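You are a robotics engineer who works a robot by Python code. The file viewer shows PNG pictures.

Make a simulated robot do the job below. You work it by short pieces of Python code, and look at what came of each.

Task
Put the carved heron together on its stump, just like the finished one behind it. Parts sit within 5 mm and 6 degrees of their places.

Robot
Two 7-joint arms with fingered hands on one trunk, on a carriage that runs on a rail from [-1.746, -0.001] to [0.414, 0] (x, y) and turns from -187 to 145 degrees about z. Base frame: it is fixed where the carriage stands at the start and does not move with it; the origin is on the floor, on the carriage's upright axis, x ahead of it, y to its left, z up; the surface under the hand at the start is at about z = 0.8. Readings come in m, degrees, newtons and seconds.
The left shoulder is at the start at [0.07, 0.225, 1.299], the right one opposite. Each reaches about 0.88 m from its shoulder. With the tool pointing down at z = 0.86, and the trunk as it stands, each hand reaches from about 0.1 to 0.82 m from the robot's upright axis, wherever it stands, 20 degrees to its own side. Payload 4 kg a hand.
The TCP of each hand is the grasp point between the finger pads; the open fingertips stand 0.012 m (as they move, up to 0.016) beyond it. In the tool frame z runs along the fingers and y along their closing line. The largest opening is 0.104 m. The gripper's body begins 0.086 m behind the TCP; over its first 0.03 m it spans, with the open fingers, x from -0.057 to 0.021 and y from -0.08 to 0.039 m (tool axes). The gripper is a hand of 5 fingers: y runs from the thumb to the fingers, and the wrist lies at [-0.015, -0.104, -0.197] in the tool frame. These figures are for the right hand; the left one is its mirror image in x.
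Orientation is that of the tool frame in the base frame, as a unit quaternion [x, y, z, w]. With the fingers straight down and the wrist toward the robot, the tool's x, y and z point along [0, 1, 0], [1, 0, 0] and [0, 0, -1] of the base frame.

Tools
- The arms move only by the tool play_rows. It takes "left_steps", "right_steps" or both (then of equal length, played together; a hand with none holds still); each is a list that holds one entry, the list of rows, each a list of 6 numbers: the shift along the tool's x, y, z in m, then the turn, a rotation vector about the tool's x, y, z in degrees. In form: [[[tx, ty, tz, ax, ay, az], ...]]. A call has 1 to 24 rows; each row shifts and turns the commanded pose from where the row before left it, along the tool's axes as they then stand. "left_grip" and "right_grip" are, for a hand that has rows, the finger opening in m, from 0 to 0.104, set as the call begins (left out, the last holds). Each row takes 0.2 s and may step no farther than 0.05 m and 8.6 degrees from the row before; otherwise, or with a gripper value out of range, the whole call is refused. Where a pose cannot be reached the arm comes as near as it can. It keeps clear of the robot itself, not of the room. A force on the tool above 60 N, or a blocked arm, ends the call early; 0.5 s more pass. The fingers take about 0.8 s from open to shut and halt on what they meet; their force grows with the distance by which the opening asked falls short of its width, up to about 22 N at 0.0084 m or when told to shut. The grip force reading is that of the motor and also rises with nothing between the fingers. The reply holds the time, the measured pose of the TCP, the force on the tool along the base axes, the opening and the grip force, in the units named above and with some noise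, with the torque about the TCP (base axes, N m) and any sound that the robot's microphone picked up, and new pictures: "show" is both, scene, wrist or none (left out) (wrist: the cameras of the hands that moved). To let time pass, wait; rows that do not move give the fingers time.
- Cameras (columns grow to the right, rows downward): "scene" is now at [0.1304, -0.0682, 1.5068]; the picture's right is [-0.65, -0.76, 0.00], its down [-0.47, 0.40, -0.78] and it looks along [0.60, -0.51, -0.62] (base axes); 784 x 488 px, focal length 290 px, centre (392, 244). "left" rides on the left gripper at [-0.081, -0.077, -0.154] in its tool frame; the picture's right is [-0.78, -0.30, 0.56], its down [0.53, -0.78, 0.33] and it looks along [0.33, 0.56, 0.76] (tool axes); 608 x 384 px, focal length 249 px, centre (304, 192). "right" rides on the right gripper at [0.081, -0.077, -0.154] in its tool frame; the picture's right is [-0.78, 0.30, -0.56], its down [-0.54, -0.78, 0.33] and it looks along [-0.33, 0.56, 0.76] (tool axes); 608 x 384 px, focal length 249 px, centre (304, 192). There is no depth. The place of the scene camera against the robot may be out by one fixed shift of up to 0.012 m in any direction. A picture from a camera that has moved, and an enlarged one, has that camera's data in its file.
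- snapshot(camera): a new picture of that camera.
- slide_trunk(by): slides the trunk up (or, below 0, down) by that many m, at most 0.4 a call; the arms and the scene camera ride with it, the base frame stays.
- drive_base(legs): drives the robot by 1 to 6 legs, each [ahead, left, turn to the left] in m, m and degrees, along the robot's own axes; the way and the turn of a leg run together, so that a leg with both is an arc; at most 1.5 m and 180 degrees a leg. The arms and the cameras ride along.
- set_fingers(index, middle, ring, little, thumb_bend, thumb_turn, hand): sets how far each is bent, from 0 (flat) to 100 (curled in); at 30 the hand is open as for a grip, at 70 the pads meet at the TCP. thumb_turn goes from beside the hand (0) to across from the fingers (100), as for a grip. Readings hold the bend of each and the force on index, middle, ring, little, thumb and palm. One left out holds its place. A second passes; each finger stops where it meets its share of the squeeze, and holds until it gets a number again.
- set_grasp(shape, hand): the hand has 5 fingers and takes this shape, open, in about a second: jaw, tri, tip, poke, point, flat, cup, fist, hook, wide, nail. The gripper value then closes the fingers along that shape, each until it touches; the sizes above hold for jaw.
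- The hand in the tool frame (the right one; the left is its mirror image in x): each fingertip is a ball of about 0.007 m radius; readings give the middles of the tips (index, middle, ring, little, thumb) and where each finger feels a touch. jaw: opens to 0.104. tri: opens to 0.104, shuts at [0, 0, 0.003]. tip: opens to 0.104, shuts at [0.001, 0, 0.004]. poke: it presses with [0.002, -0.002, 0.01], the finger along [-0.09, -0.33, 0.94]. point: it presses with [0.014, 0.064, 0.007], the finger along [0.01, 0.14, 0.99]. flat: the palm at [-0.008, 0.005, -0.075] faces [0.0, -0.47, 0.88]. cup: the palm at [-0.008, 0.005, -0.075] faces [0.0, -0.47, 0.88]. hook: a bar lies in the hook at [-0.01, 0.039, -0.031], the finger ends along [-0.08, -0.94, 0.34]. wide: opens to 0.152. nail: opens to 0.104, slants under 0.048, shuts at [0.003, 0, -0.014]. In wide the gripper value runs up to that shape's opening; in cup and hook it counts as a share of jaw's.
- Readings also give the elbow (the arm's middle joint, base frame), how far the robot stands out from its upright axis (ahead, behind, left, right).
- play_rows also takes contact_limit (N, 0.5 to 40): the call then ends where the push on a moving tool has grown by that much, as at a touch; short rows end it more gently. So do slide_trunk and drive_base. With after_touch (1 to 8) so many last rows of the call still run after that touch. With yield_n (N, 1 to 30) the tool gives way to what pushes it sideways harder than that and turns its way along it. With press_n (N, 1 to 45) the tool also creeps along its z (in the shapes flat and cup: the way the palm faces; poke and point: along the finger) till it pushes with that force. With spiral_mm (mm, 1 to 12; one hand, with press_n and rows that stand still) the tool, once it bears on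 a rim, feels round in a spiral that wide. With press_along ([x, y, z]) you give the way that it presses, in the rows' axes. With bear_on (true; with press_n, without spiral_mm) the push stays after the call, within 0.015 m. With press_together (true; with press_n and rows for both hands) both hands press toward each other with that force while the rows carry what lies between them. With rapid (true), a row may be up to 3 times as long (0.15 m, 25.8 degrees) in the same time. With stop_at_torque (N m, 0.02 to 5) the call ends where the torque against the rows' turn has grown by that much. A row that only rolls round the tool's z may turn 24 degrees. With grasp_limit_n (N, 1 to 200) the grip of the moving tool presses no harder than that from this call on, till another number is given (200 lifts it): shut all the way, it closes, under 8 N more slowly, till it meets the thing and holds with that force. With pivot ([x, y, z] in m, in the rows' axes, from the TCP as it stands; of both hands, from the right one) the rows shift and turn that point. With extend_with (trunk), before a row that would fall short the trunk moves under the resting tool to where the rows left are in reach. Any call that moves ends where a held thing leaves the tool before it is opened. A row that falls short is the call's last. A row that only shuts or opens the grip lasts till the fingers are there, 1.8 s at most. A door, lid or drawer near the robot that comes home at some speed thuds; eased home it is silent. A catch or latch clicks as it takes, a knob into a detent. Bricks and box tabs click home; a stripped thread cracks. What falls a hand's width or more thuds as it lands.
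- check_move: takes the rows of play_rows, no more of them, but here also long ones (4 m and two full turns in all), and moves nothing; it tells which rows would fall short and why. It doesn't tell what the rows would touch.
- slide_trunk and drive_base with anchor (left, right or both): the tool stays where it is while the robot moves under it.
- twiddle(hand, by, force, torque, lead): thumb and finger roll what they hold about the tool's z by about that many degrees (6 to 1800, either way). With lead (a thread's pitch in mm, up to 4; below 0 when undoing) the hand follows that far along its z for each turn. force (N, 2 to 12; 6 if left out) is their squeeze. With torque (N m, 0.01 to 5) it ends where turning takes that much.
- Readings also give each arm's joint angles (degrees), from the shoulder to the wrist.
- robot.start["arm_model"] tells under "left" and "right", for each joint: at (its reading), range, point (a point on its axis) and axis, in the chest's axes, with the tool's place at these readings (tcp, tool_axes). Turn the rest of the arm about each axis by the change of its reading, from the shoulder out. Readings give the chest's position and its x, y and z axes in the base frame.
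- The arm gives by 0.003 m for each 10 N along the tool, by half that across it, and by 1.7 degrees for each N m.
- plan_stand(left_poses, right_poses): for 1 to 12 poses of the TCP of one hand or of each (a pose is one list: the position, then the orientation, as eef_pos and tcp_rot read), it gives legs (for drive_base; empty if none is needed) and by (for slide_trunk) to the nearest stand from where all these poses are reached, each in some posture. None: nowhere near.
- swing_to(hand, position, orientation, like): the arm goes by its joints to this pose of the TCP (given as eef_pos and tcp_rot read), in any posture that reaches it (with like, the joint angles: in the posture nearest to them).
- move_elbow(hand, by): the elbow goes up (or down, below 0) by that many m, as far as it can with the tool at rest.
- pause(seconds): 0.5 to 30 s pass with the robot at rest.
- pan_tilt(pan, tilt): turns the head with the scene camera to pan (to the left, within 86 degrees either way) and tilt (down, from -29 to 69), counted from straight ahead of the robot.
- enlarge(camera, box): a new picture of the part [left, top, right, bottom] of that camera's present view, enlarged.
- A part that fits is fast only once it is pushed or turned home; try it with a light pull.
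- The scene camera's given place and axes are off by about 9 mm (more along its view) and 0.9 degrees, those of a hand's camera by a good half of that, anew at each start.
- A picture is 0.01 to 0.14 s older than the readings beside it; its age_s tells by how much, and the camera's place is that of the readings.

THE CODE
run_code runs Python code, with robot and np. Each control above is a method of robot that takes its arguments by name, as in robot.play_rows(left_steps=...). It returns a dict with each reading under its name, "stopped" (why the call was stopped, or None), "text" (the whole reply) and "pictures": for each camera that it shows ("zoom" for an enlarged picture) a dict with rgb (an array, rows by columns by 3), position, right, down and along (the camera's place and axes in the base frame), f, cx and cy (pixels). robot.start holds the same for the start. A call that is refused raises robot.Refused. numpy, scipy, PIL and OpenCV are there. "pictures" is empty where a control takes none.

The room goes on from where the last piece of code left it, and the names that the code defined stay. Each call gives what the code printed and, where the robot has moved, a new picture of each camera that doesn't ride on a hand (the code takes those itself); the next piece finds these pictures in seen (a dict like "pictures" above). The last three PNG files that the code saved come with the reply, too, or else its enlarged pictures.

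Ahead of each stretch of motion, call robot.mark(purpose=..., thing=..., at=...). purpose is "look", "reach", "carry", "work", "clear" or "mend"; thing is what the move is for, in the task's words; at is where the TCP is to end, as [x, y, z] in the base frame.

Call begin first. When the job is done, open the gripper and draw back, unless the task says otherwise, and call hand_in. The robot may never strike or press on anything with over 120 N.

Request:
begin()

```text
The code runs in /workdir/runs/start0.
time: 0.0
left_eef_pos: [0.4977, -0.0689, 1.1537]
left_tcp_rot: [0.707, 0.707, -0.001, 0.0]
left_wrist_force: [-0.1, 0.3, 0.8]
left_torque: [0.02, 0.0, -0.01]
left_finger_gap: 0.1035
left_finger_force: 0.0
left_shape: jaw
left_bend: [30.0, 30.0, 30.0, 30.0, 30.0, 97.0]
left_finger forces: [0.1, 0.1, 0.0, 0.0, 0.0, 0.1]
left_fingertips: [[-0.0059, 0.0574, 0.0028], [0.0113, 0.0596, 0.0035], [0.0278, 0.0601, -0.0005], [0.0425, 0.0565, -0.0185], [0.0005, -0.0592, 0.0023]]
left_joint angles: [82.6, 8.0, -73.7, 105.8, 48.2, -106.9, 84.7]
left_elbow: [0.4092, 0.2523, 1.2585]
right_eef_pos: [0.4213, -0.4613, 1.1533]
right_tcp_rot: [0.707, 0.707, 0.0, -0.001]
right_wrist_force: [0.2, 0.6, 0.4]
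right_torque: [-0.03, -0.02, -0.01]
right_finger_gap: 0.1039
right_finger_force: 0.2
right_shape: jaw
right_bend: [30.0, 30.0, 30.0, 30.0, 30.0, 97.0]
right_finger forces: [0.0, 0.0, 0.1, 0.0, 0.0, 0.0]
right_fingertips: [[0.0061, 0.0582, 0.0033], [-0.0108, 0.0586, 0.0038], [-0.0283, 0.059, -0.0008], [-0.0425, 0.0575, -0.0194], [0.0006, -0.059, 0.0023]]
right_joint angles: [-11.1, 65.6, 39.9, 121.9, 70.7, -89.5, 14.8]
right_elbow: [0.0593, -0.5397, 1.1672]
trunk travel left (down, up): [-0.794, 0.146]
robot x, y, heading: [-0.0, -0.0001, -0.1]
stands out: [0.634, 1.966, 0.318, 0.61]
chest position: [0.0005, -0.0014, 1.2986]
chest axes: [[1.0, 0.0, 0.0], [0.0, 1.0, 0.0], [0.0, 0.0, 1.0]]
head pan, tilt: [-40.3, 38.5]
at 0 s; pictures: scene
```

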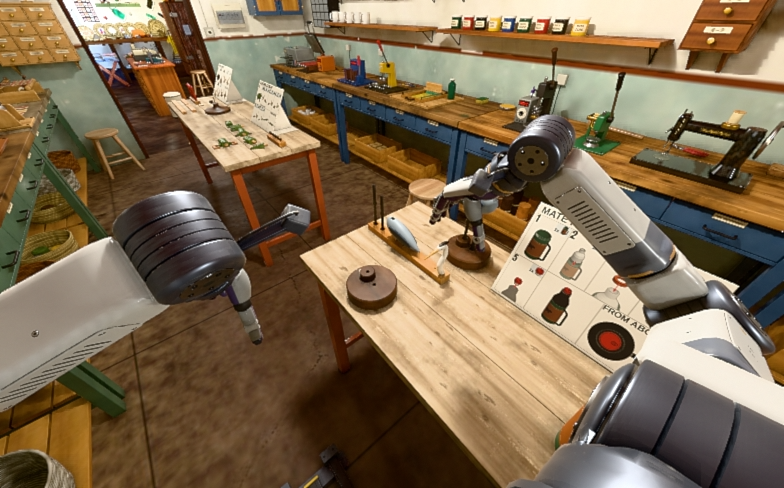

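```python
print(robot.start.keys())
p=robot.start['pictures']['scene']
print({k:v for k,v in p.items() if k!='rgb'})
r=robot.enlarge(camera='scene',box=[330,170,510,320])
print(r['text'])
print(robot.start['arm_model'])
r=robot.snapshot(camera='right')
from PIL import Image
Image.fromarray(r['pictures']['right']['rgb']).save('r.png')
r2=robot.snapshot(camera='left')
Image.fromarray(r2['pictures']['left']['rgb']).save('l.png')
z=robot.enlarge(camera='scene',box=[330,170,510,320])
Image.fromarray(z['pictures']['zoom']['rgb']).save('z.png')
```

```text
dict_keys(['stopped', 'text', 'time', 'left_eef_pos', 'left_tcp_rot', 'left_wrist_force', 'left_torque', 'left_finger_gap', 'left_finger_force', 'left_shape', 'left_bend', 'left_finger forces', 'left_fingertips', 'left_joint angles', 'left_elbow', 'right_eef_pos', 'right_tcp_rot', 'right_wrist_force', 'right_torque', 'right_finger_gap', 'right_finger_force', 'right_shape', 'right_bend', 'right_finger forces', 'right_fingertips', 'right_joint angles', 'right_elbow', 'trunk travel left (down, up)', 'robot x, y, heading', 'stands out', 'chest position', 'chest axes', 'head pan, tilt', 'pictures', 'arm_model'])
{'position': array([ 0.1304, -0.0682,  1.5068]), 'right': array([-0.6471, -0.7624,  0.    ]), 'down': array([-0.4743,  0.4025, -0.7829]), 'along': array([ 0.5969, -0.5066, -0.6221]), 'f': 290.5, 'cx': 392.0, 'cy': 244.0, 'age_s': 0.043}
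3.25 times; it has an f, cx and cy of its own
{'left': {'at': [82.62, 8.02, -73.73, 105.81, 48.24, -106.93, 84.74], 'range': [[-66.0, 170.0], [-23.0, 147.0], [-147.0, 147.0], [2.0, 144.0], [-164.0, 164.0], [-115.0, 115.0], [-172.0, 172.0]], 'point': [[0.07, 0.155, 0.0], [0.07, 0.225, 0.0], [0.1701, 0.2392, -0.013], [0.4072, 0.2534, -0.038], [0.4163, 0.1534, -0.0098], [0.3934, -0.0539, 0.0523], [0.4265, -0.0539, 0.0084]], 'axis': [[0.0, -1.0, 0.0], [0.1284, 0.0, 0.9917], [-0.982, -0.1395, 0.1271], [-0.0845, -0.2774, -0.957], [0.1052, 0.9526, -0.2854], [-0.7954, -0.0916, -0.5991], [-0.6016, 0.0001, 0.7988]], 'slides': [False, False, False, False, False, False, False], 'tcp': [0.4978, -0.069, -0.145], 'tool_axes': [[0.0001, 1.0, -0.0001], [1.0, -0.0001, -0.0002], [-0.0002, -0.0001, -1.0]]}, 'right': {'at': [-11.14, 65.6, 39.91, 121.88, 70.75, -89.51, 14.82], 'range': [[-66.0, 170.0], [-23.0, 147.0], [-147.0, 147.0], [2.0, 144.0], [-164.0, 164.0], [-115.0, 115.0], [-172.0, 172.0]], 'point': [[0.07, -0.155, 0.0], [0.07, -0.225, 0.0], [0.0618, -0.3179, -0.0413], [0.0602, -0.54, -0.1293], [0.1475, -0.532, -0.0728], [0.3166, -0.4763, 0.0523], [0.3497, -0.4763, 0.0084]], 'axis': [[0.0, -1.0, 0.0], [-0.9812, 0.0, 0.1931], [-0.0798, -0.9107, -0.4053], [-0.4946, -0.3168, 0.8093], [0.7771, 0.2559, 0.575], [0.2045, -0.9667, 0.1539], [0.6018, 0.0002, -0.7986]], 'slides': [False, False, False, False, False, False, False], 'tcp': [0.421, -0.4613, -0.1449], 'tool_axes': [[-0.0002, 1.0, 0.0], [1.0, 0.0002, 0.0], [0.0, 0.0, -1.0]]}}
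at 0 s; pictures: r.png, l.png, z.png
```

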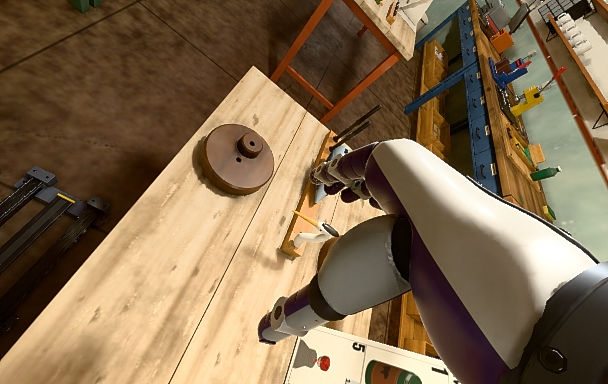

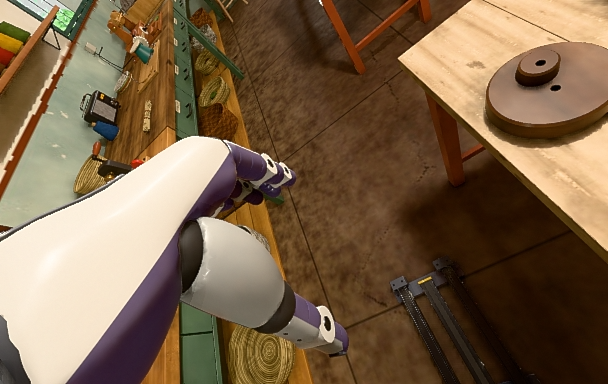

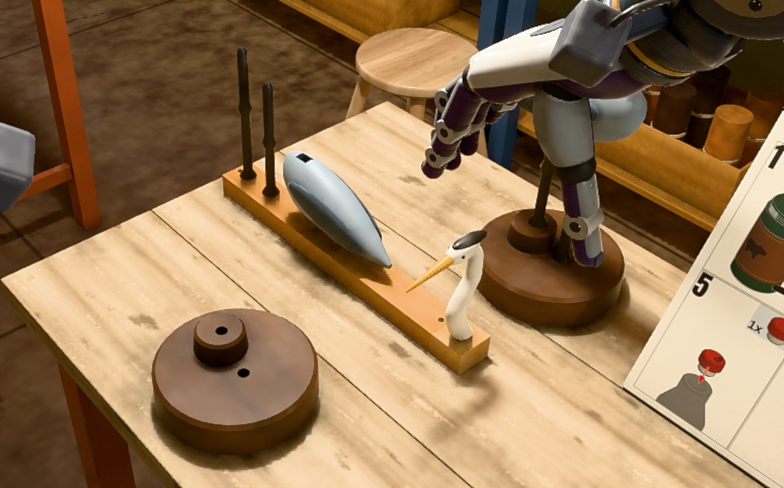

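```python
import numpy as np, pickle
from PIL import Image
from scipy.spatial.transform import Rotation as R
P={}
def zoom(name,cam,box):
    z=robot.enlarge(camera=cam,box=box)['pictures']['zoom']
    P[name]=z
    Image.fromarray(z['rgb']).save(name+'.png')
    return z
def snap(name,cam):
    z=robot.snapshot(camera=cam)['pictures'][cam]
    P[name]=z
    Image.fromarray(z['rgb']).save(name+'.png')
    return z
def ray(p,u,v):
    if isinstance(p,str): p=P[p]
    d=np.array(p['along'])+np.array(p['right'])*(u-p['cx'])/p['f']+np.array(p['down'])*(v-p['cy'])/p['f']
    return np.array(p['position']),d/np.linalg.norm(d)
def onz(p,u,v,z):
    o,d=ray(p,u,v); return o+d*(z-o[2])/d[2]
def proj(p,X):
    if isinstance(p,str): p=P[p]
    d=np.array(X)-p['position']
    a=d@p['along']
    return np.array([p['cx']+p['f']*(d@p['right'])/a,p['cy']+p['f']*(d@p['down'])/a])
def tri(obs):
    A=np.zeros((3,3));b=np.zeros(3)
    for p,u,v in obs:
        o,d=ray(p,u,v);M=np.eye(3)-np.outer(d,d);A+=M;b+=M@o
    X=np.linalg.solve(A,b)
    res=[np.linalg.norm(np.cross(X-ray(p,u,v)[0],ray(p,u,v)[1])) for p,u,v in obs]
    return X,np.round(res,4)
np.set_printoptions(precision=4,suppress=True)
zoom('s0a','scene',[355,178,455,260])
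zoom('s0b','scene',[400,215,500,295])
zoom('s0c','scene',[335,250,425,320])
for k in P: print(k,{a:b for a,b in P[k].items() if a!='rgb'},P[k]['rgb'].shape)
```

```text
s0a {'position': array([ 0.1304, -0.0682,  1.5068]), 'right': array([-0.6471, -0.7624,  0.    ]), 'down': array([-0.4743,  0.4025, -0.7829]), 'along': array([ 0.5969, -0.5066, -0.6221]), 'f': 1728.7, 'cx': 314.6, 'cy': 392.8, 'age_s': 0.043} (488, 784, 3)
s0b {'position': array([ 0.1304, -0.0682,  1.5068]), 'right': array([-0.6471, -0.7624,  0.    ]), 'down': array([-0.4743,  0.4025, -0.7829]), 'along': array([ 0.5969, -0.5066, -0.6221]), 'f': 1771.9, 'cx': 38.2, 'cy': 176.9, 'age_s': 0.043} (488, 784, 3)
s0c {'position': array([ 0.1304, -0.0682,  1.5068]), 'right': array([-0.6471, -0.7624,  0.    ]), 'down': array([-0.4743,  0.4025, -0.7829]), 'along': array([ 0.5969, -0.5066, -0.6221]), 'f': 2025.0, 'cx': 475.7, 'cy': -41.8, 'age_s': 0.043} (488, 784, 3)
at 0 s; pictures: s0a.png, s0b.png, s0c.png
```

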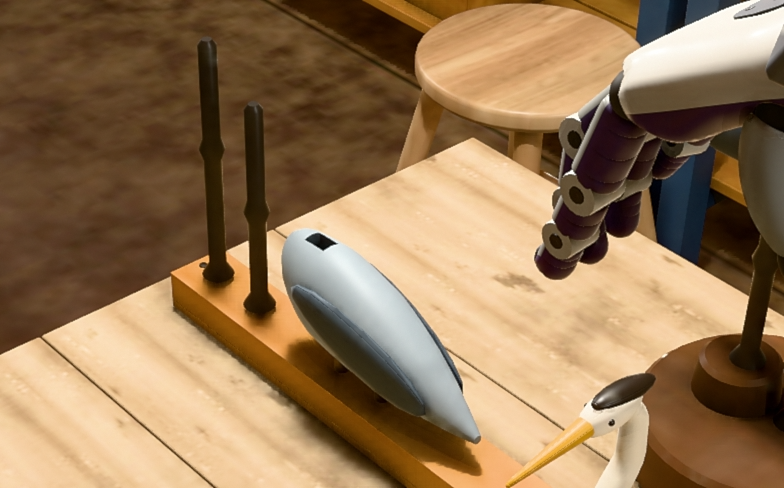

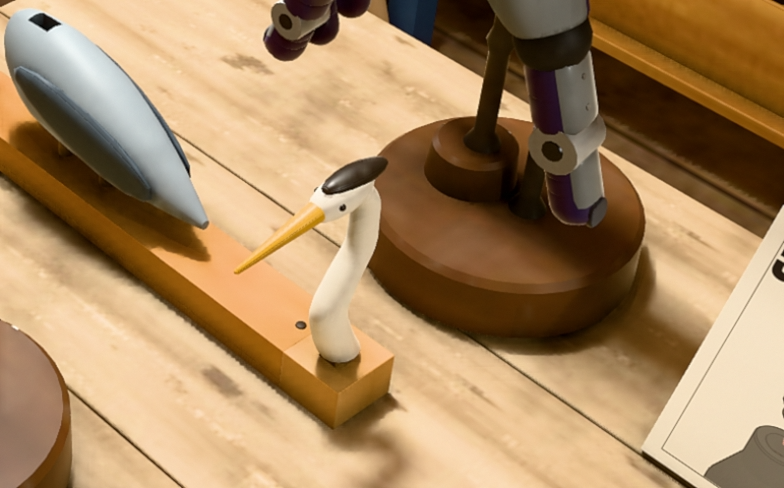

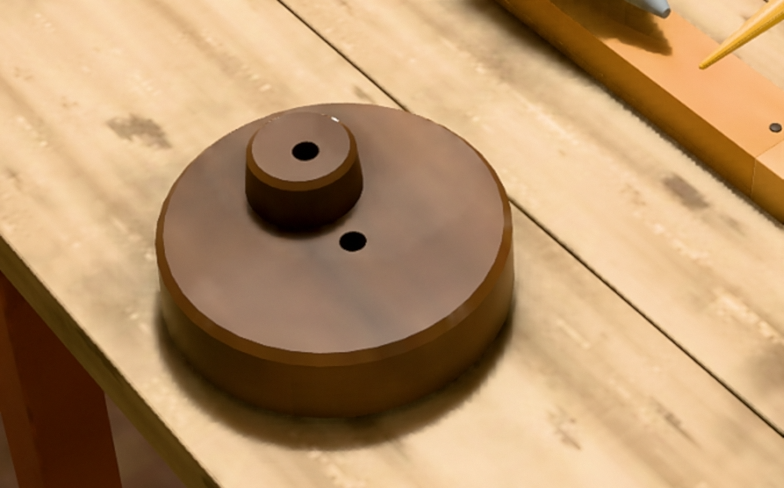

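```python
snap('r0','right');snap('l0','left');snap('s0','scene')
zoom('r0a','right',[190,110,310,210])
zoom('r0b','right',[270,95,400,270])
zoom('l0a','left',[470,30,608,150])
```

```text
at 0 s; pictures: r0a.png, r0b.png, l0a.png
```

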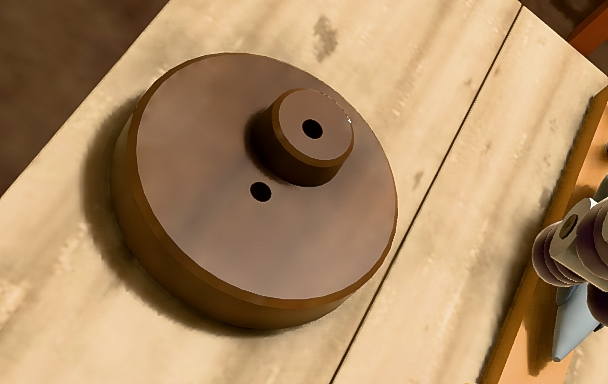

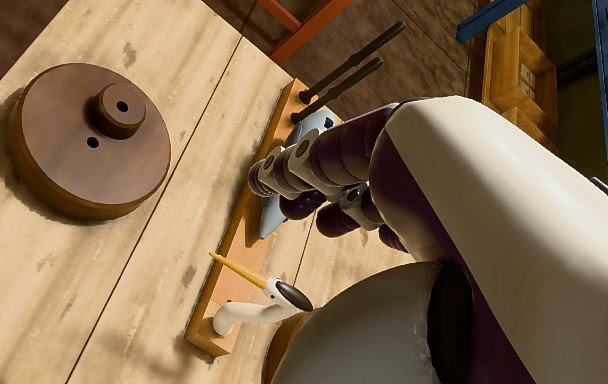

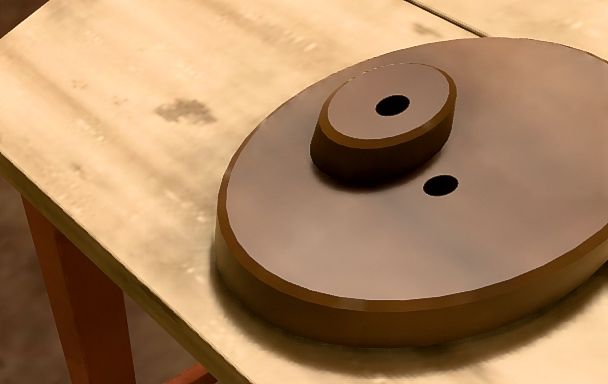

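```python
print('knob hole',tri([('s0c',305.5,151),('r0a',312.5,129),('l0a',392.5,105.5)]))
print('knob hole hands',tri([('r0a',312.5,129),('l0a',392.5,105.5)]))
print('low hole',tri([('s0c',352.5,241.5),('r0a',260.5,192),('l0a',440.5,185.5)]))
print('low hole hands',tri([('r0a',260.5,192),('l0a',440.5,185.5)]))
print('long top',tri([('s0a',206.5,41),('r0b',403,25)]))
print('short top',tri([('s0a',253.5,105),('r0b',381,61)]))
print('long foot',tri([('s0a',218,274),('r0b',304,97)]))
print('short foot',tri([('s0a',259.5,306),('r0b',296,118)]))
print('body hole',tri([('s0a',320,241),('r0b',329,123)]))
print('tail',tri([('s0a',478,440),('r0b',262,238)]))
print('beak',tri([('s0b',236,272),('r0b',210,253.5)]))
print('neck base',tri([('s0b',339,355),('r0b',221,325)]))
print('table corner',tri([('s0',300,255),('r0',253,66),('l0',398,58)]))
for k in ['r0','l0']: print(k,{a:b for a,b in P[k].items() if a!='rgb'})
```

```text
knob hole (array([ 0.6749, -0.4177,  0.8858]), array([0.0115, 0.0038, 0.0088]))
knob hole hands (array([ 0.6844, -0.4157,  0.8755]), array([0.002, 0.002]))
low hole (array([ 0.638 , -0.414 ,  0.8613]), array([0.0114, 0.0043, 0.0083]))
low hole hands (array([ 0.646 , -0.4116,  0.8519]), array([0.002, 0.002]))
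long top (array([ 0.8427, -0.5928,  1.0521]), array([0.005, 0.005]))
short top (array([ 0.7941, -0.5878,  1.0354]), array([0.0037, 0.0037]))
long foot (array([ 0.8258, -0.5821,  0.9123]), array([0.0006, 0.0006]))
short foot (array([ 0.7823, -0.5785,  0.916 ]), array([0.0012, 0.0012]))
body hole (array([ 0.7245, -0.5763,  0.9901]), array([0.0002, 0.0002]))
tail (array([ 0.6076, -0.5802,  0.9275]), array([0.0054, 0.0054]))
beak (array([ 0.5265, -0.5126,  0.9892]), array([0.0061, 0.0061]))
neck base (array([ 0.5285, -0.5933,  0.8861]), array([0.0089, 0.0089]))
table corner (array([ 0.9412, -0.3141,  0.8313]), array([0.0125, 0.0018, 0.0141]))
r0 {'position': array([ 0.3443, -0.3799,  1.3074]), 'right': array([ 0.2952, -0.7771,  0.5559]), 'down': array([-0.7778, -0.5333, -0.3326]), 'along': array([ 0.5549, -0.3342, -0.7619]), 'f': 248.7, 'cx': 304.0, 'cy': 192.0, 'age_s': 0.047}
l0 {'position': array([ 0.4204, -0.1502,  1.3087]), 'right': array([-0.2967, -0.7764, -0.5562]), 'down': array([-0.777 ,  0.5348, -0.3321]), 'along': array([ 0.5552,  0.3337, -0.7618]), 'f': 248.7, 'cx': 304.0, 'cy': 192.0, 'age_s': 0.04}
at 0 s; pictures: none, as the robot has not moved
```

```python
zt=0.815
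for n,(u,v) in {'table corner':(300,255),'far corner':(419,201),'near edge':(507,485),'poster bl':(492,290),'poster b2':(612,371),'fin stump base':(469,256),'stump base':(372,291)}.items():
    print(n,onz('s0',u,v,zt))
print('fin knob',onz('s0b',483,143,0.88),'fin low',onz('s0b',527,211,0.856))
print('knob',onz('s0c',305.5,151,0.88),'low',onz('s0c',352.5,241.5,0.856))
zoom('s0d','scene',[430,150,560,280])
zoom('s0e','scene',[470,170,784,420])
zoom('r0c','right',[250,220,470,384])
```

```text
table corner [ 0.9624 -0.3335  0.815 ]
far corner [ 0.9599 -0.9388  0.815 ]
near edge [ 0.1017 -0.3263  0.815 ]
poster bl [ 0.4077 -0.7222  0.815 ]
poster b2 [ 0.0583 -0.7196  0.815 ]
fin stump base [ 0.5594 -0.7998  0.815 ]
stump base [ 0.6522 -0.4276  0.815 ]
fin knob [ 0.5883 -0.7968  0.88  ] fin low [ 0.5484 -0.7925  0.856 ]
knob [ 0.6758 -0.4319  0.88  ] low [ 0.6374 -0.4275  0.856 ]
at 0 s; pictures: s0d.png, s0e.png, r0c.png
```

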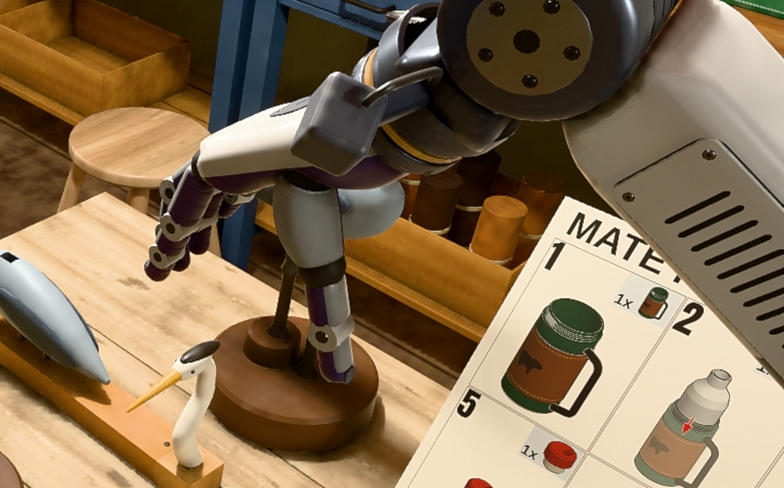

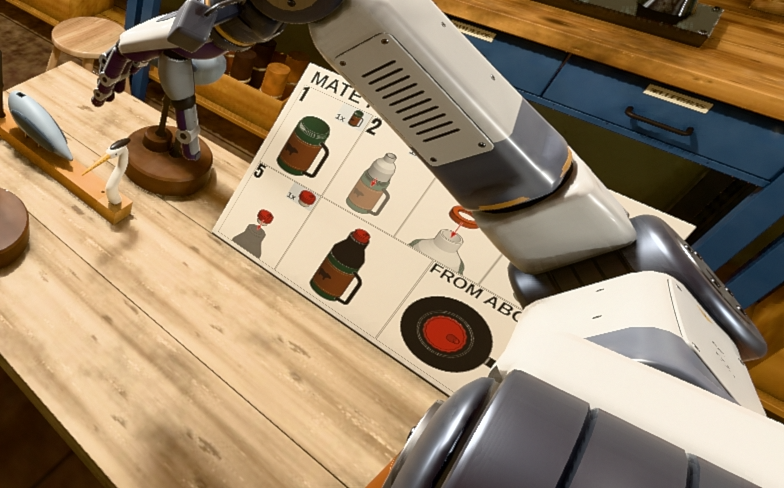

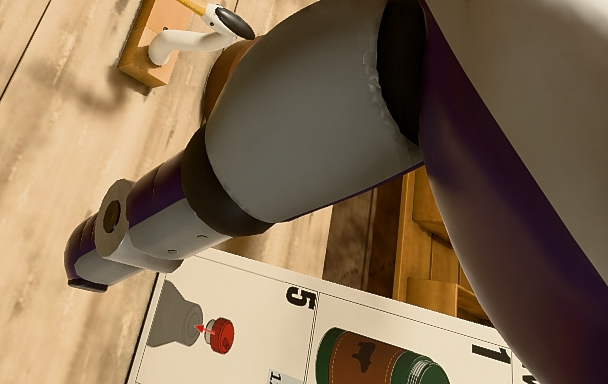

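```python
from scipy.optimize import least_squares
AM=robot.start['arm_model']
def fk(hand,q,chest=np.zeros(3),yaw=0):
    m=AM[hand]; Rm=np.eye(3); t=np.zeros(3); pts=[];axs=[]
    for i in range(7):
        a=np.array(m['axis'][i]);a=a/np.linalg.norm(a);p=np.array(m['point'][i])
        pts.append(Rm@p+t);axs.append(Rm@a)
        Ri=R.from_rotvec(a*np.radians(q[i]-m['at'][i])).as_matrix()
        t=Rm@(p-Ri@p)+t; Rm=Rm@Ri
    tcp=Rm@np.array(m['tcp'])+t; Rt=Rm@np.array(m['tool_axes']).T
    Y=R.from_euler('z',yaw,degrees=True).as_matrix()
    return Y@tcp+chest, Y@Rt, np.array(pts)@Y.T+chest, np.array(axs)@Y.T
def down(yaw):
    # tool pointing down; yaw = world heading of tool y (thumb->fingers)
    c,s=np.cos(np.radians(yaw)),np.sin(np.radians(yaw))
    y=np.array([c,s,0]);z=np.array([0,0,-1.]);x=np.cross(y,z)
    return np.stack([x,y,z],1)
def ik(hand,pos,Rt,q0,chest,yaw,margin=4):
    rg=np.array(AM[hand]['range']);lo=rg[:,0]+margin;hi=rg[:,1]-margin
    q=np.clip(np.array(q0,float),lo,hi);mid=(lo+hi)/2
    for it in range(60):
        p,Rc,pts,axs=fk(hand,q,chest,yaw)
        e=np.r_[pos-p,0.3*R.from_matrix(Rt@Rc.T).as_rotvec()]
        J=np.vstack([np.cross(axs,p-pts).T,0.3*axs.T])
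        free=np.ones(7,bool)
        g=-0.1*np.radians((q-mid)/((hi-lo)/2))**1*np.abs((q-mid)/((hi-lo)/2))**4*60*(it<25)
        for _ in range(3):
            Jf=J*free
            Ji=Jf.T@np.linalg.inv(Jf@Jf.T+1e-4*np.eye(6))
            dq=Ji@e+(np.eye(7)-Ji@Jf)@(g*free)
            dq=np.degrees(dq)*free;dq*=min(1,15/max(1e-9,np.abs(dq).max()))
            bad=((q+dq<lo)|(q+dq>hi))&free&((q<=lo+1e-6)|(q>=hi-1e-6))
            if not bad.any():break
            free&=~bad
        q=np.clip(q+dq,lo,hi)
        if it>=25 and np.linalg.norm(e)<2e-4:break
    return q,np.linalg.norm(e)
print(down(0))
import time;t0=time.time()
def yawrange(hand,pos,cx,hd,cz=1.2986):
    ch=np.array([cx,0,cz]);q,e=ik(hand,pos,down(hd),AM[hand]['at'],ch,hd)
    if e>2e-3: return None
    out=[]
    for sg in(-1,1):
        qq=q.copy();y=hd
        while abs(y-hd)<220:
            q2,e=ik(hand,pos,down(y+sg*10),qq,ch,hd)
            if e>2e-3:break
            y+=sg*10;qq=q2
        out.append(y)
    return out
for hand,cx,hd in [('left',0.414,-60),('left',0.414,-90),('left',0.3,-45),('right',0.3,-20),('right',0.414,-45)]:
    print(hand,cx,hd,'rack body',yawrange(hand,np.array([0.68,-0.58,0.97]),cx,hd),'stump',yawrange(hand,np.array([0.66,-0.415,1.03]),cx,hd),time.time()-t0)
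```

```text
[[-0.  1.  0.]
 [ 1.  0.  0.]
 [ 0.  0. -1.]]
left 0.414 -60 rack body [-170, 0] stump [-280, 40] 1.8264625072479248
left 0.414 -90 rack body [-280, 40] stump None 3.009803533554077
left 0.3 -45 rack body [-115, -35] stump [-235, 65] 4.349206447601318
right 0.3 -20 rack body [-170, 150] stump [-120, 200] 5.722962856292725
right 0.414 -45 rack body [-185, 145] stump [-135, 175] 7.215900182723999
at 0 s; pictures: none, as the robot has not moved
```

```python
zoom('s0f','scene',[530,370,640,470])
def seq(hand,cx,hd,cz,wps):
    ch=np.array([cx,0,cz]);q=np.array(AM[hand]['at'])
    p,Rt,_,_=fk(hand,q,ch,hd);y=hd
    for name,pp,yy in wps:
        pp=np.array(pp);n=int(max(np.linalg.norm(pp-p)/0.08,abs(yy-y)/20,1))+1;em=0
        for i in range(1,n+1):
            q,e=ik(hand,p+(pp-p)*i/n,down(y+(yy-y)*i/n),q,ch,hd);em=max(em,e)
        p,y=pp,yy
        pts=fk(hand,q,ch,hd)[2]
        print(' ',name,np.round(q),'err %.4f'%em,'elbow',np.round(pts[3],2),'wrist',np.round(pts[5],2))
for cx,hd,cz in [(0.414,-50,1.38),(0.36,-45,1.38)]:
    print(cx,hd,cz)
    seq('left',cx,hd,cz,[('long',(0.83,-0.58,1.02),-90),('low hole',(0.645,-0.412,1.0),-90),('short',(0.785,-0.578,1.0),-90),('knob',(0.684,-0.416,1.0),-90)])
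    seq('right',cx,hd,cz,[('body',(0.68,-0.58,0.96),-90),('up',(0.68,-0.52,1.12),0),('place',(0.66,-0.414,1.03),90),('neck',(0.53,-0.59,0.98),-30),('neckplace',(0.62,-0.41,1.15),60)])
```

```text
0.414 -50 1.38
  long [ 70.   2. -78.  44.  67. -46.   1.] err 0.0000 elbow [ 0.83 -0.16  1.27] wrist [ 0.85 -0.48  1.22]
  low hole [ 53.  17. -81. 104.  29. -68.  47.] err 0.0000 elbow [ 0.86 -0.06  1.18] wrist [ 0.66 -0.31  1.2 ]
  short [ 64.   1. -74.  49.  55. -48.   8.] err 0.0000 elbow [ 0.82 -0.16  1.24] wrist [ 0.8  -0.47  1.2 ]
  knob [ 52.  20. -77. 102.  32. -65.  40.] err 0.0000 elbow [ 0.87 -0.04  1.18] wrist [ 0.7  -0.31  1.2 ]
  body [ 46.  24. -62.  83.  13. -90.  89.] err 0.0000 elbow [ 0.35 -0.46  1.17] wrist [ 0.66 -0.48  1.16]
  up [ 65.  46. -67. 102.  73. -60.   1.] err 0.0000 elbow [ 0.26 -0.52  1.28] wrist [ 0.58 -0.53  1.32]
  place [ 65.  29. -78.  82. 105. -87. -91.] err 0.0000 elbow [ 0.36 -0.51  1.25] wrist [ 0.67 -0.52  1.23]
  neck [ 35.  63. -57. 105.  48. -45.  26.] err 0.0000 elbow [ 0.13 -0.47  1.25] wrist [ 0.43 -0.55  1.18]
  neckplace [ 66.  44. -65. 106. 105. -80. -53.] err 0.0000 elbow [ 0.27 -0.52  1.28] wrist [ 0.58 -0.51  1.35]
0.36 -45 1.38
  long [ 74. -18. -67.   6.  82. -43. -35.] err 0.0054 elbow [ 0.7  -0.19  1.3 ] wrist [ 0.83 -0.48  1.22]
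  low hole [ 68. -19. -94.   6. 111. -54. -34.] err 0.1783 elbow [ 0.68 -0.19  1.26] wrist [ 0.8  -0.47  1.15]
  short [ 73. -19. -90.   6. 101. -41. -29.] err 0.1226 elbow [ 0.69 -0.19  1.29] wrist [ 0.81 -0.48  1.2 ]
  knob [ 70. -19. -97.   6. 110. -54. -32.] err 0.1595 elbow [ 0.69 -0.19  1.27] wrist [ 0.8  -0.47  1.16]
  body [ 48.  22. -62.  77.  14. -90.  91.] err 0.0000 elbow [ 0.35 -0.46  1.17] wrist [ 0.66 -0.48  1.16]
  up [ 66.  45. -67.  98.  71. -60.   4.] err 0.0000 elbow [ 0.26 -0.53  1.28] wrist [ 0.58 -0.53  1.32]
  place [ 65.  27. -75.  75. 105. -87. -91.] err 0.0000 elbow [ 0.36 -0.51  1.25] wrist [ 0.67 -0.52  1.23]
  neck [ 35.  61. -56. 104.  45. -47.  31.] err 0.0000 elbow [ 0.12 -0.49  1.24] wrist [ 0.43 -0.55  1.18]
  neckplace [ 66.  43. -64. 102. 104. -79. -51.] err 0.0000 elbow [ 0.27 -0.53  1.28] wrist [ 0.58 -0.51  1.35]
at 0 s; pictures: s0f.png
```

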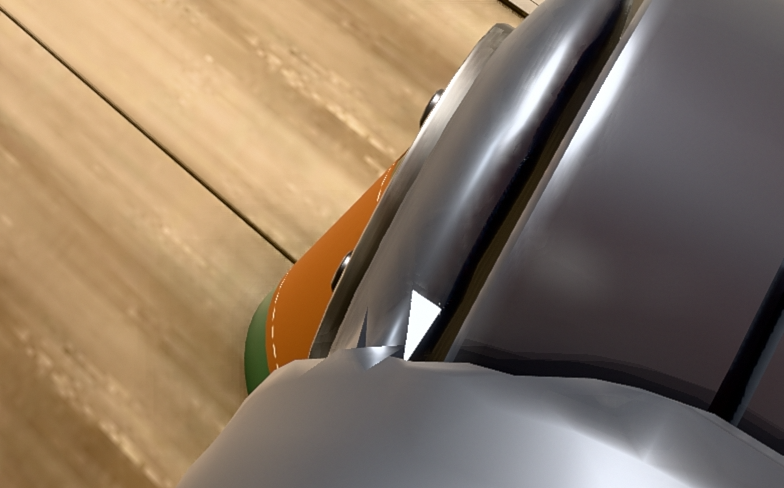

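```python
def quat(Rm): return R.from_matrix(Rm).as_quat().tolist()
def pose(p,y): return list(p)+quat(down(y))
r=robot.plan_stand(left_poses=[pose((0.83,-0.58,1.02),-90),pose((0.645,-0.412,1.0),-90),pose((0.83,-0.58,1.1),-90)],right_poses=[pose((0.68,-0.58,0.96),-90),pose((0.66,-0.414,1.03),90),pose((0.53,-0.59,0.98),-30)])
print(r['text'])
```

```text
legs: [[0.4141, 0.0003, 0.0], [0.0, 0.0, -60.0]]
by: -0.2
at 0 s; pictures: scene
```

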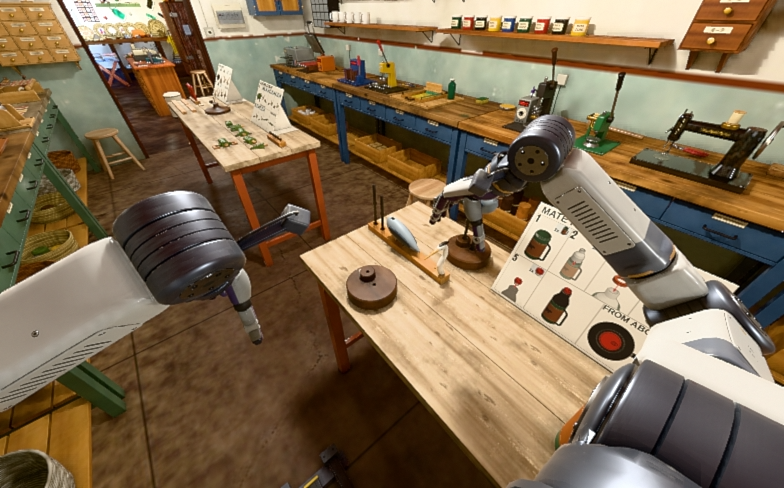

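```python
robot.mark(purpose='reach',thing='long leg of the heron',at=[0.83,-0.58,1.02])
r=robot.slide_trunk(by=0.07)
snap('s1','scene');snap('r1','right');snap('l1','left')
zoom('s1a','scene',[355,185,455,285]);zoom('s1c','scene',[335,260,425,330]);zoom('r1a','right',[190,120,310,220]);zoom('l1a','left',[470,40,608,160]);zoom('r1b','right',[270,105,400,280])
r=robot.drive_base(legs=[[0.412,0,0]])
print(r['text'])
snap('s2','scene');snap('l2','left');snap('r2','right')
```

```text
time: 4.2
left_eef_pos: [0.9014, -0.072, 1.2261]
left_tcp_rot: [0.71, 0.704, 0.0, 0.001]
left_wrist_force: [0.1, 0.4, -0.3]
left_torque: [0.02, -0.04, 0.0]
left_finger_gap: 0.1035
left_finger_force: 0.0
left_shape: jaw
left_bend: [30.0, 30.0, 30.0, 30.0, 30.0, 97.0]
left_finger forces: [0.0, 0.1, 0.0, 0.0, 0.1, 0.1]
left_fingertips: [[-0.0059, 0.0574, 0.0028], [0.0113, 0.0596, 0.0035], [0.0278, 0.0601, -0.0005], [0.0425, 0.0565, -0.0185], [0.0005, -0.0592, 0.0023]]
left_joint angles: [82.7, 8.0, -73.7, 105.8, 48.3, -106.9, 84.8]
left_elbow: [0.8163, 0.2537, 1.333]
right_eef_pos: [0.8202, -0.4641, 1.2247]
right_tcp_rot: [0.71, 0.704, 0.0, 0.0]
right_wrist_force: [-0.8, 0.5, 0.9]
right_torque: [-0.01, -0.04, 0.03]
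right_finger_gap: 0.1039
right_finger_force: 0.1
right_shape: jaw
right_bend: [30.0, 30.0, 30.0, 30.0, 30.0, 97.0]
right_finger forces: [0.0, 0.0, 0.0, 0.0, 0.0, 0.0]
right_fingertips: [[0.0061, 0.0582, 0.0033], [-0.0108, 0.0586, 0.0038], [-0.0283, 0.059, -0.0008], [-0.0425, 0.0575, -0.0194], [0.0006, -0.059, 0.0023]]
right_joint angles: [-11.2, 65.7, 39.9, 121.9, 70.8, -89.5, 14.9]
right_elbow: [0.4605, -0.5397, 1.2384]
trunk travel left (down, up): [-0.863, 0.077]
robot x, y, heading: [0.4043, 0.0024, -0.6]
stands out: [0.571, 2.373, 0.318, 0.61]
chest position: [0.4041, 0.0005, 1.3684]
chest axes: [[1.0, -0.0084, 0.0023], [0.0084, 1.0, -0.0004], [-0.0022, 0.0004, 1.0]]
head pan, tilt: [-40.3, 38.5]
at 4 s; pictures: scene, s2.png, l2.png, r2.png
```

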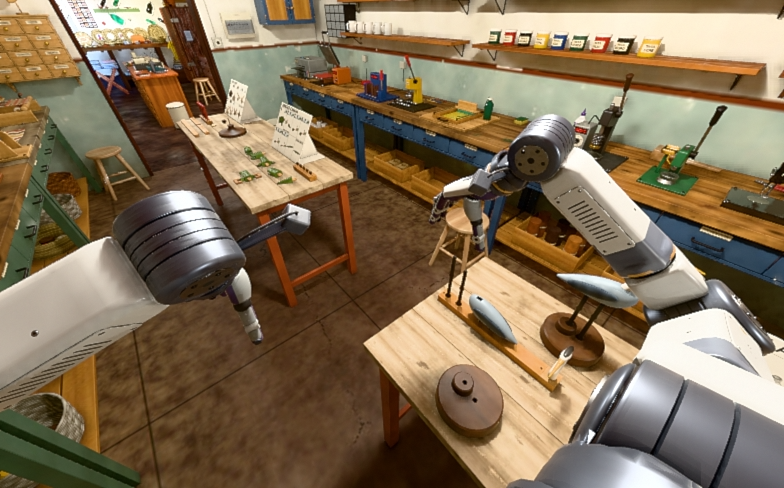

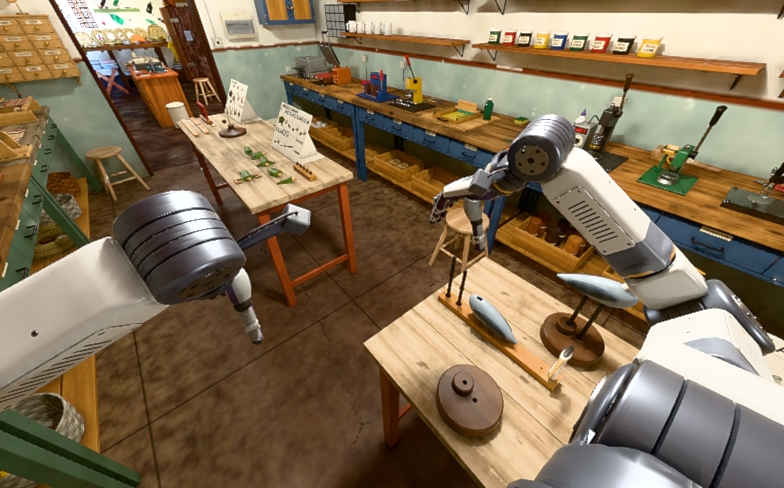

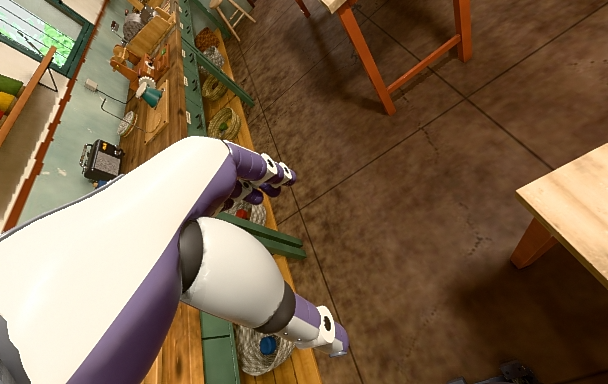

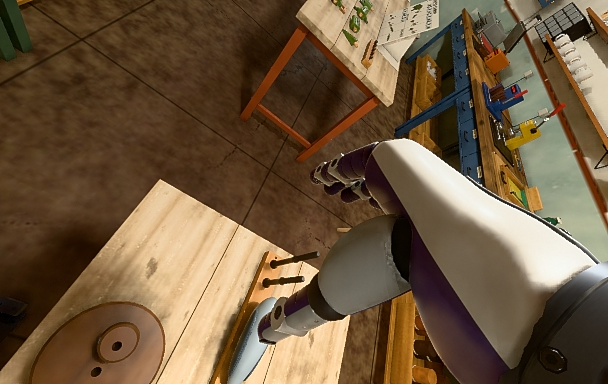

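```python
zoom('s2r','scene',[430,255,530,355])
zoom('s2c','scene',[425,355,515,445])
zoom('r2c','right',[60,295,190,384])
zoom('r2b','right',[225,240,335,384])
zoom('s2n','scene',[510,325,610,400])
zoom('s2f','scene',[530,240,680,380])
```

```text
at 4 s; pictures: r2b.png, s2n.png, s2f.png
```

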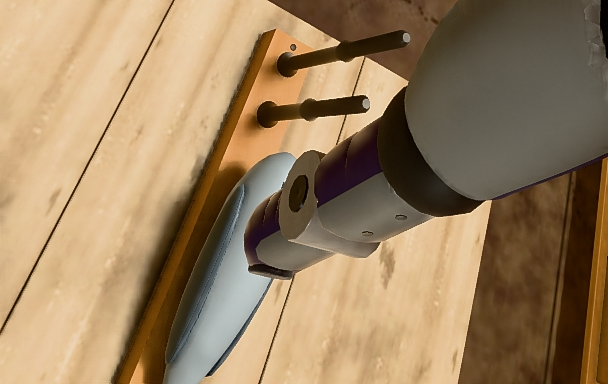

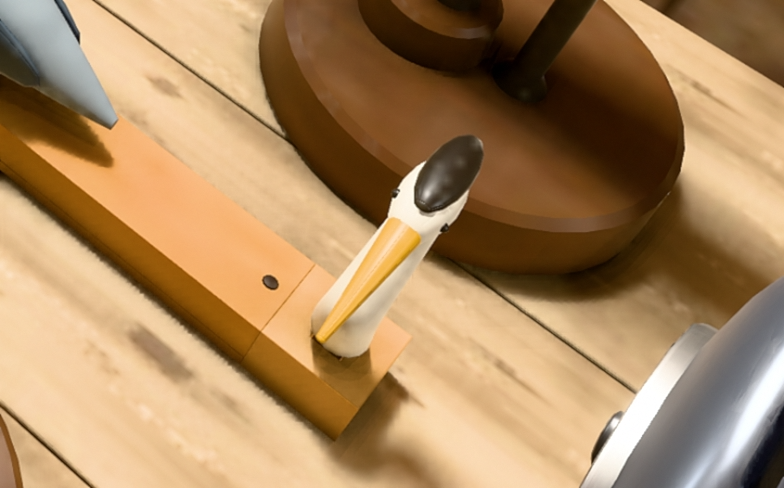

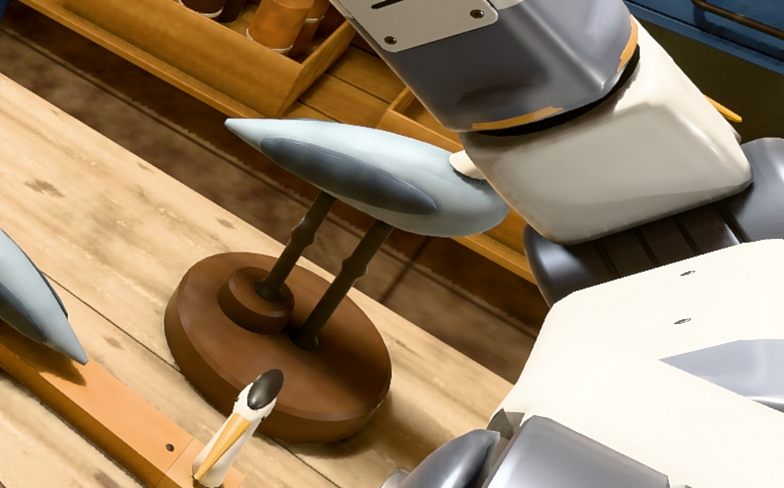

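View /workdir/runs/start0/s2r.png

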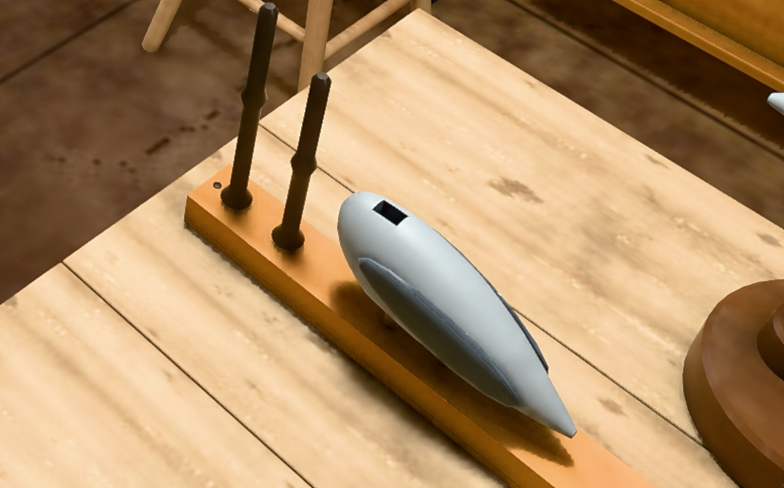

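View /workdir/runs/start0/s2c.png

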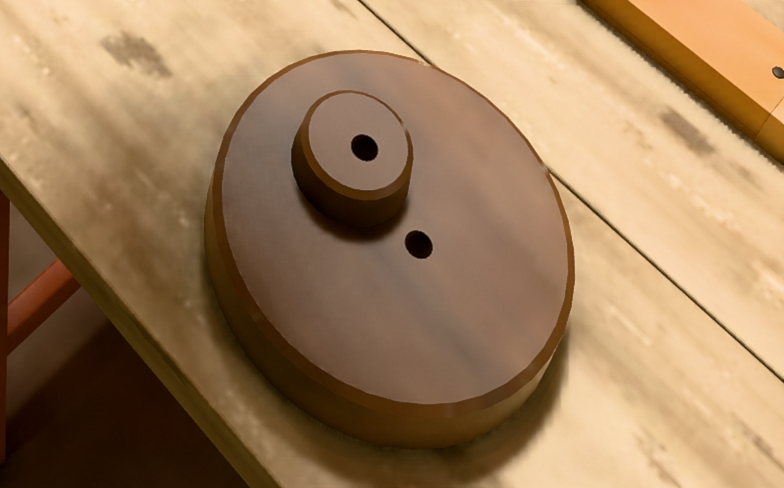

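View /workdir/runs/start0/r2c.png

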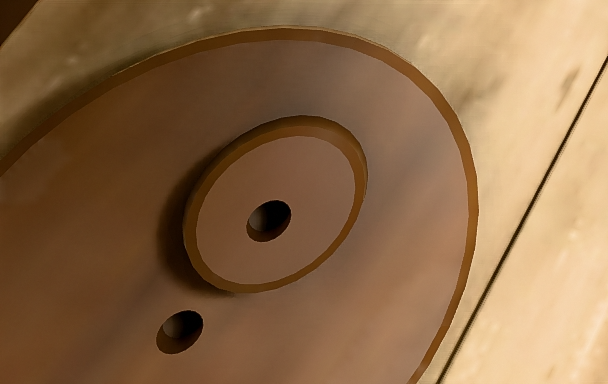

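```python
ST={}
ST['2']=r
r=robot.drive_base(legs=[[0,0,-60]])
ST['3']=r
snap('s3','scene')
r=robot.pan_tilt(pan=0,tilt=50)
ST['4']=r
print(r['text'])
snap('s4','scene');snap('l4','left');snap('r4','right')
```

```text
time: 8.8
left_eef_pos: [0.5882, -0.4683, 1.2247]
left_tcp_rot: [0.968, 0.252, -0.001, 0.0]
left_wrist_force: [-0.5, -0.2, -0.4]
left_torque: [-0.02, 0.04, 0.01]
left_finger_gap: 0.1035
left_finger_force: 0.0
left_shape: jaw
left_bend: [30.0, 30.0, 30.0, 30.0, 30.0, 97.0]
left_finger forces: [0.1, 0.0, 0.0, 0.1, 0.0, 0.0]
left_fingertips: [[-0.0059, 0.0574, 0.0028], [0.0113, 0.0596, 0.0035], [0.0278, 0.0601, -0.0005], [0.0425, 0.0565, -0.0185], [0.0005, -0.0592, 0.0023]]
left_joint angles: [82.7, 8.0, -73.8, 105.8, 48.3, -106.9, 84.8]
left_elbow: [0.8234, -0.2314, 1.3337]
right_eef_pos: [0.2086, -0.5932, 1.2232]
right_tcp_rot: [0.968, 0.251, 0.001, -0.001]
right_wrist_force: [0.1, 0.0, 0.0]
right_torque: [0.02, -0.01, 0.03]
right_finger_gap: 0.1036
right_finger_force: 0.1
right_shape: jaw
right_bend: [30.0, 30.0, 30.0, 30.0, 30.0, 97.0]
right_finger forces: [0.0, 0.1, 0.1, 0.1, 0.0, 0.0]
right_fingertips: [[0.0061, 0.0582, 0.0033], [-0.0108, 0.0586, 0.0038], [-0.0283, 0.059, -0.0008], [-0.0425, 0.0575, -0.0194], [0.0006, -0.059, 0.0023]]
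right_joint angles: [-11.2, 65.7, 39.9, 121.9, 70.8, -89.5, 14.9]
right_elbow: [-0.0367, -0.3138, 1.241]
trunk travel left (down, up): [-0.863, 0.077]
robot x, y, heading: [0.4051, 0.0006, -60.6]
stands out: [0.574, 1.265, 0.318, 2.134]
chest position: [0.4067, 0.0006, 1.3699]
chest axes: [[0.4874, -0.8732, 0.0], [0.8732, 0.4874, 0.0001], [0.0, 0.0, 1.0]]
head pan, tilt: [-0.1, 49.9]
at 9 s; pictures: scene, s4.png, l4.png, r4.png
```

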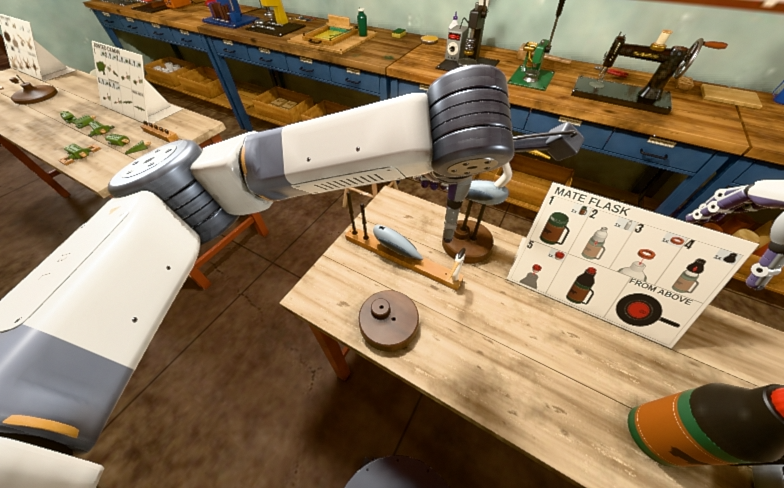

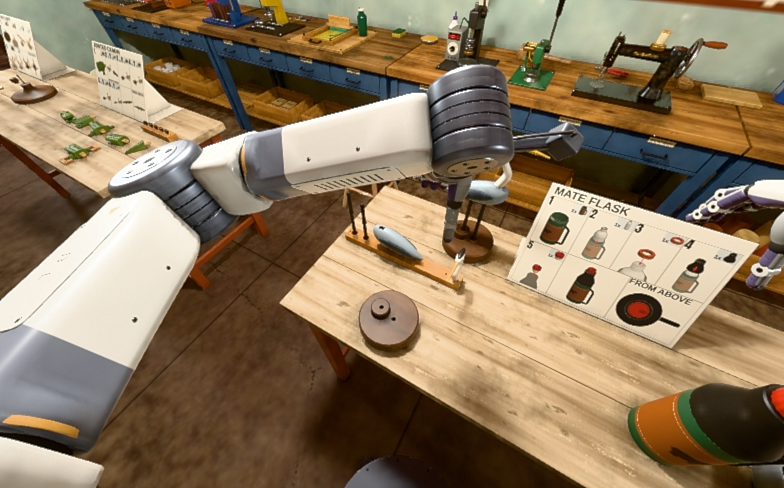

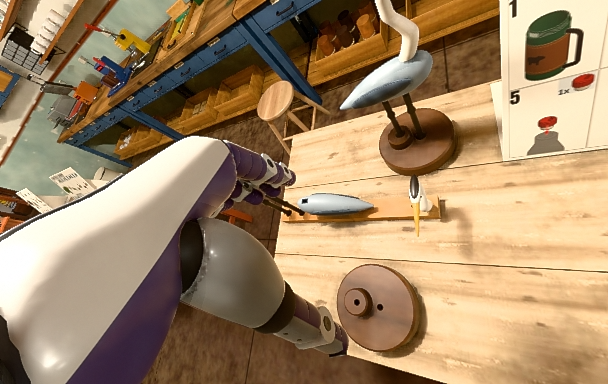

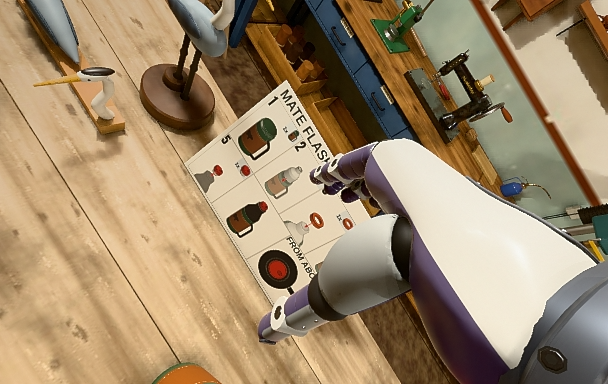

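```python
zoom('l4c','left',[330,255,440,360])
zoom('l4r','left',[255,170,385,240])
zoom('l4n','left',[375,165,465,245])
zoom('l4f','left',[330,0,480,180])
zoom('r4n','right',[20,40,150,140])
zoom('r4f','right',[120,0,270,135])
zoom('s4c','scene',[345,280,435,360])
zoom('s4r','scene',[335,185,435,270])
zoom('s4n','scene',[420,220,510,300])
```

```text
at 9 s; pictures: s4c.png, s4r.png, s4n.png
```

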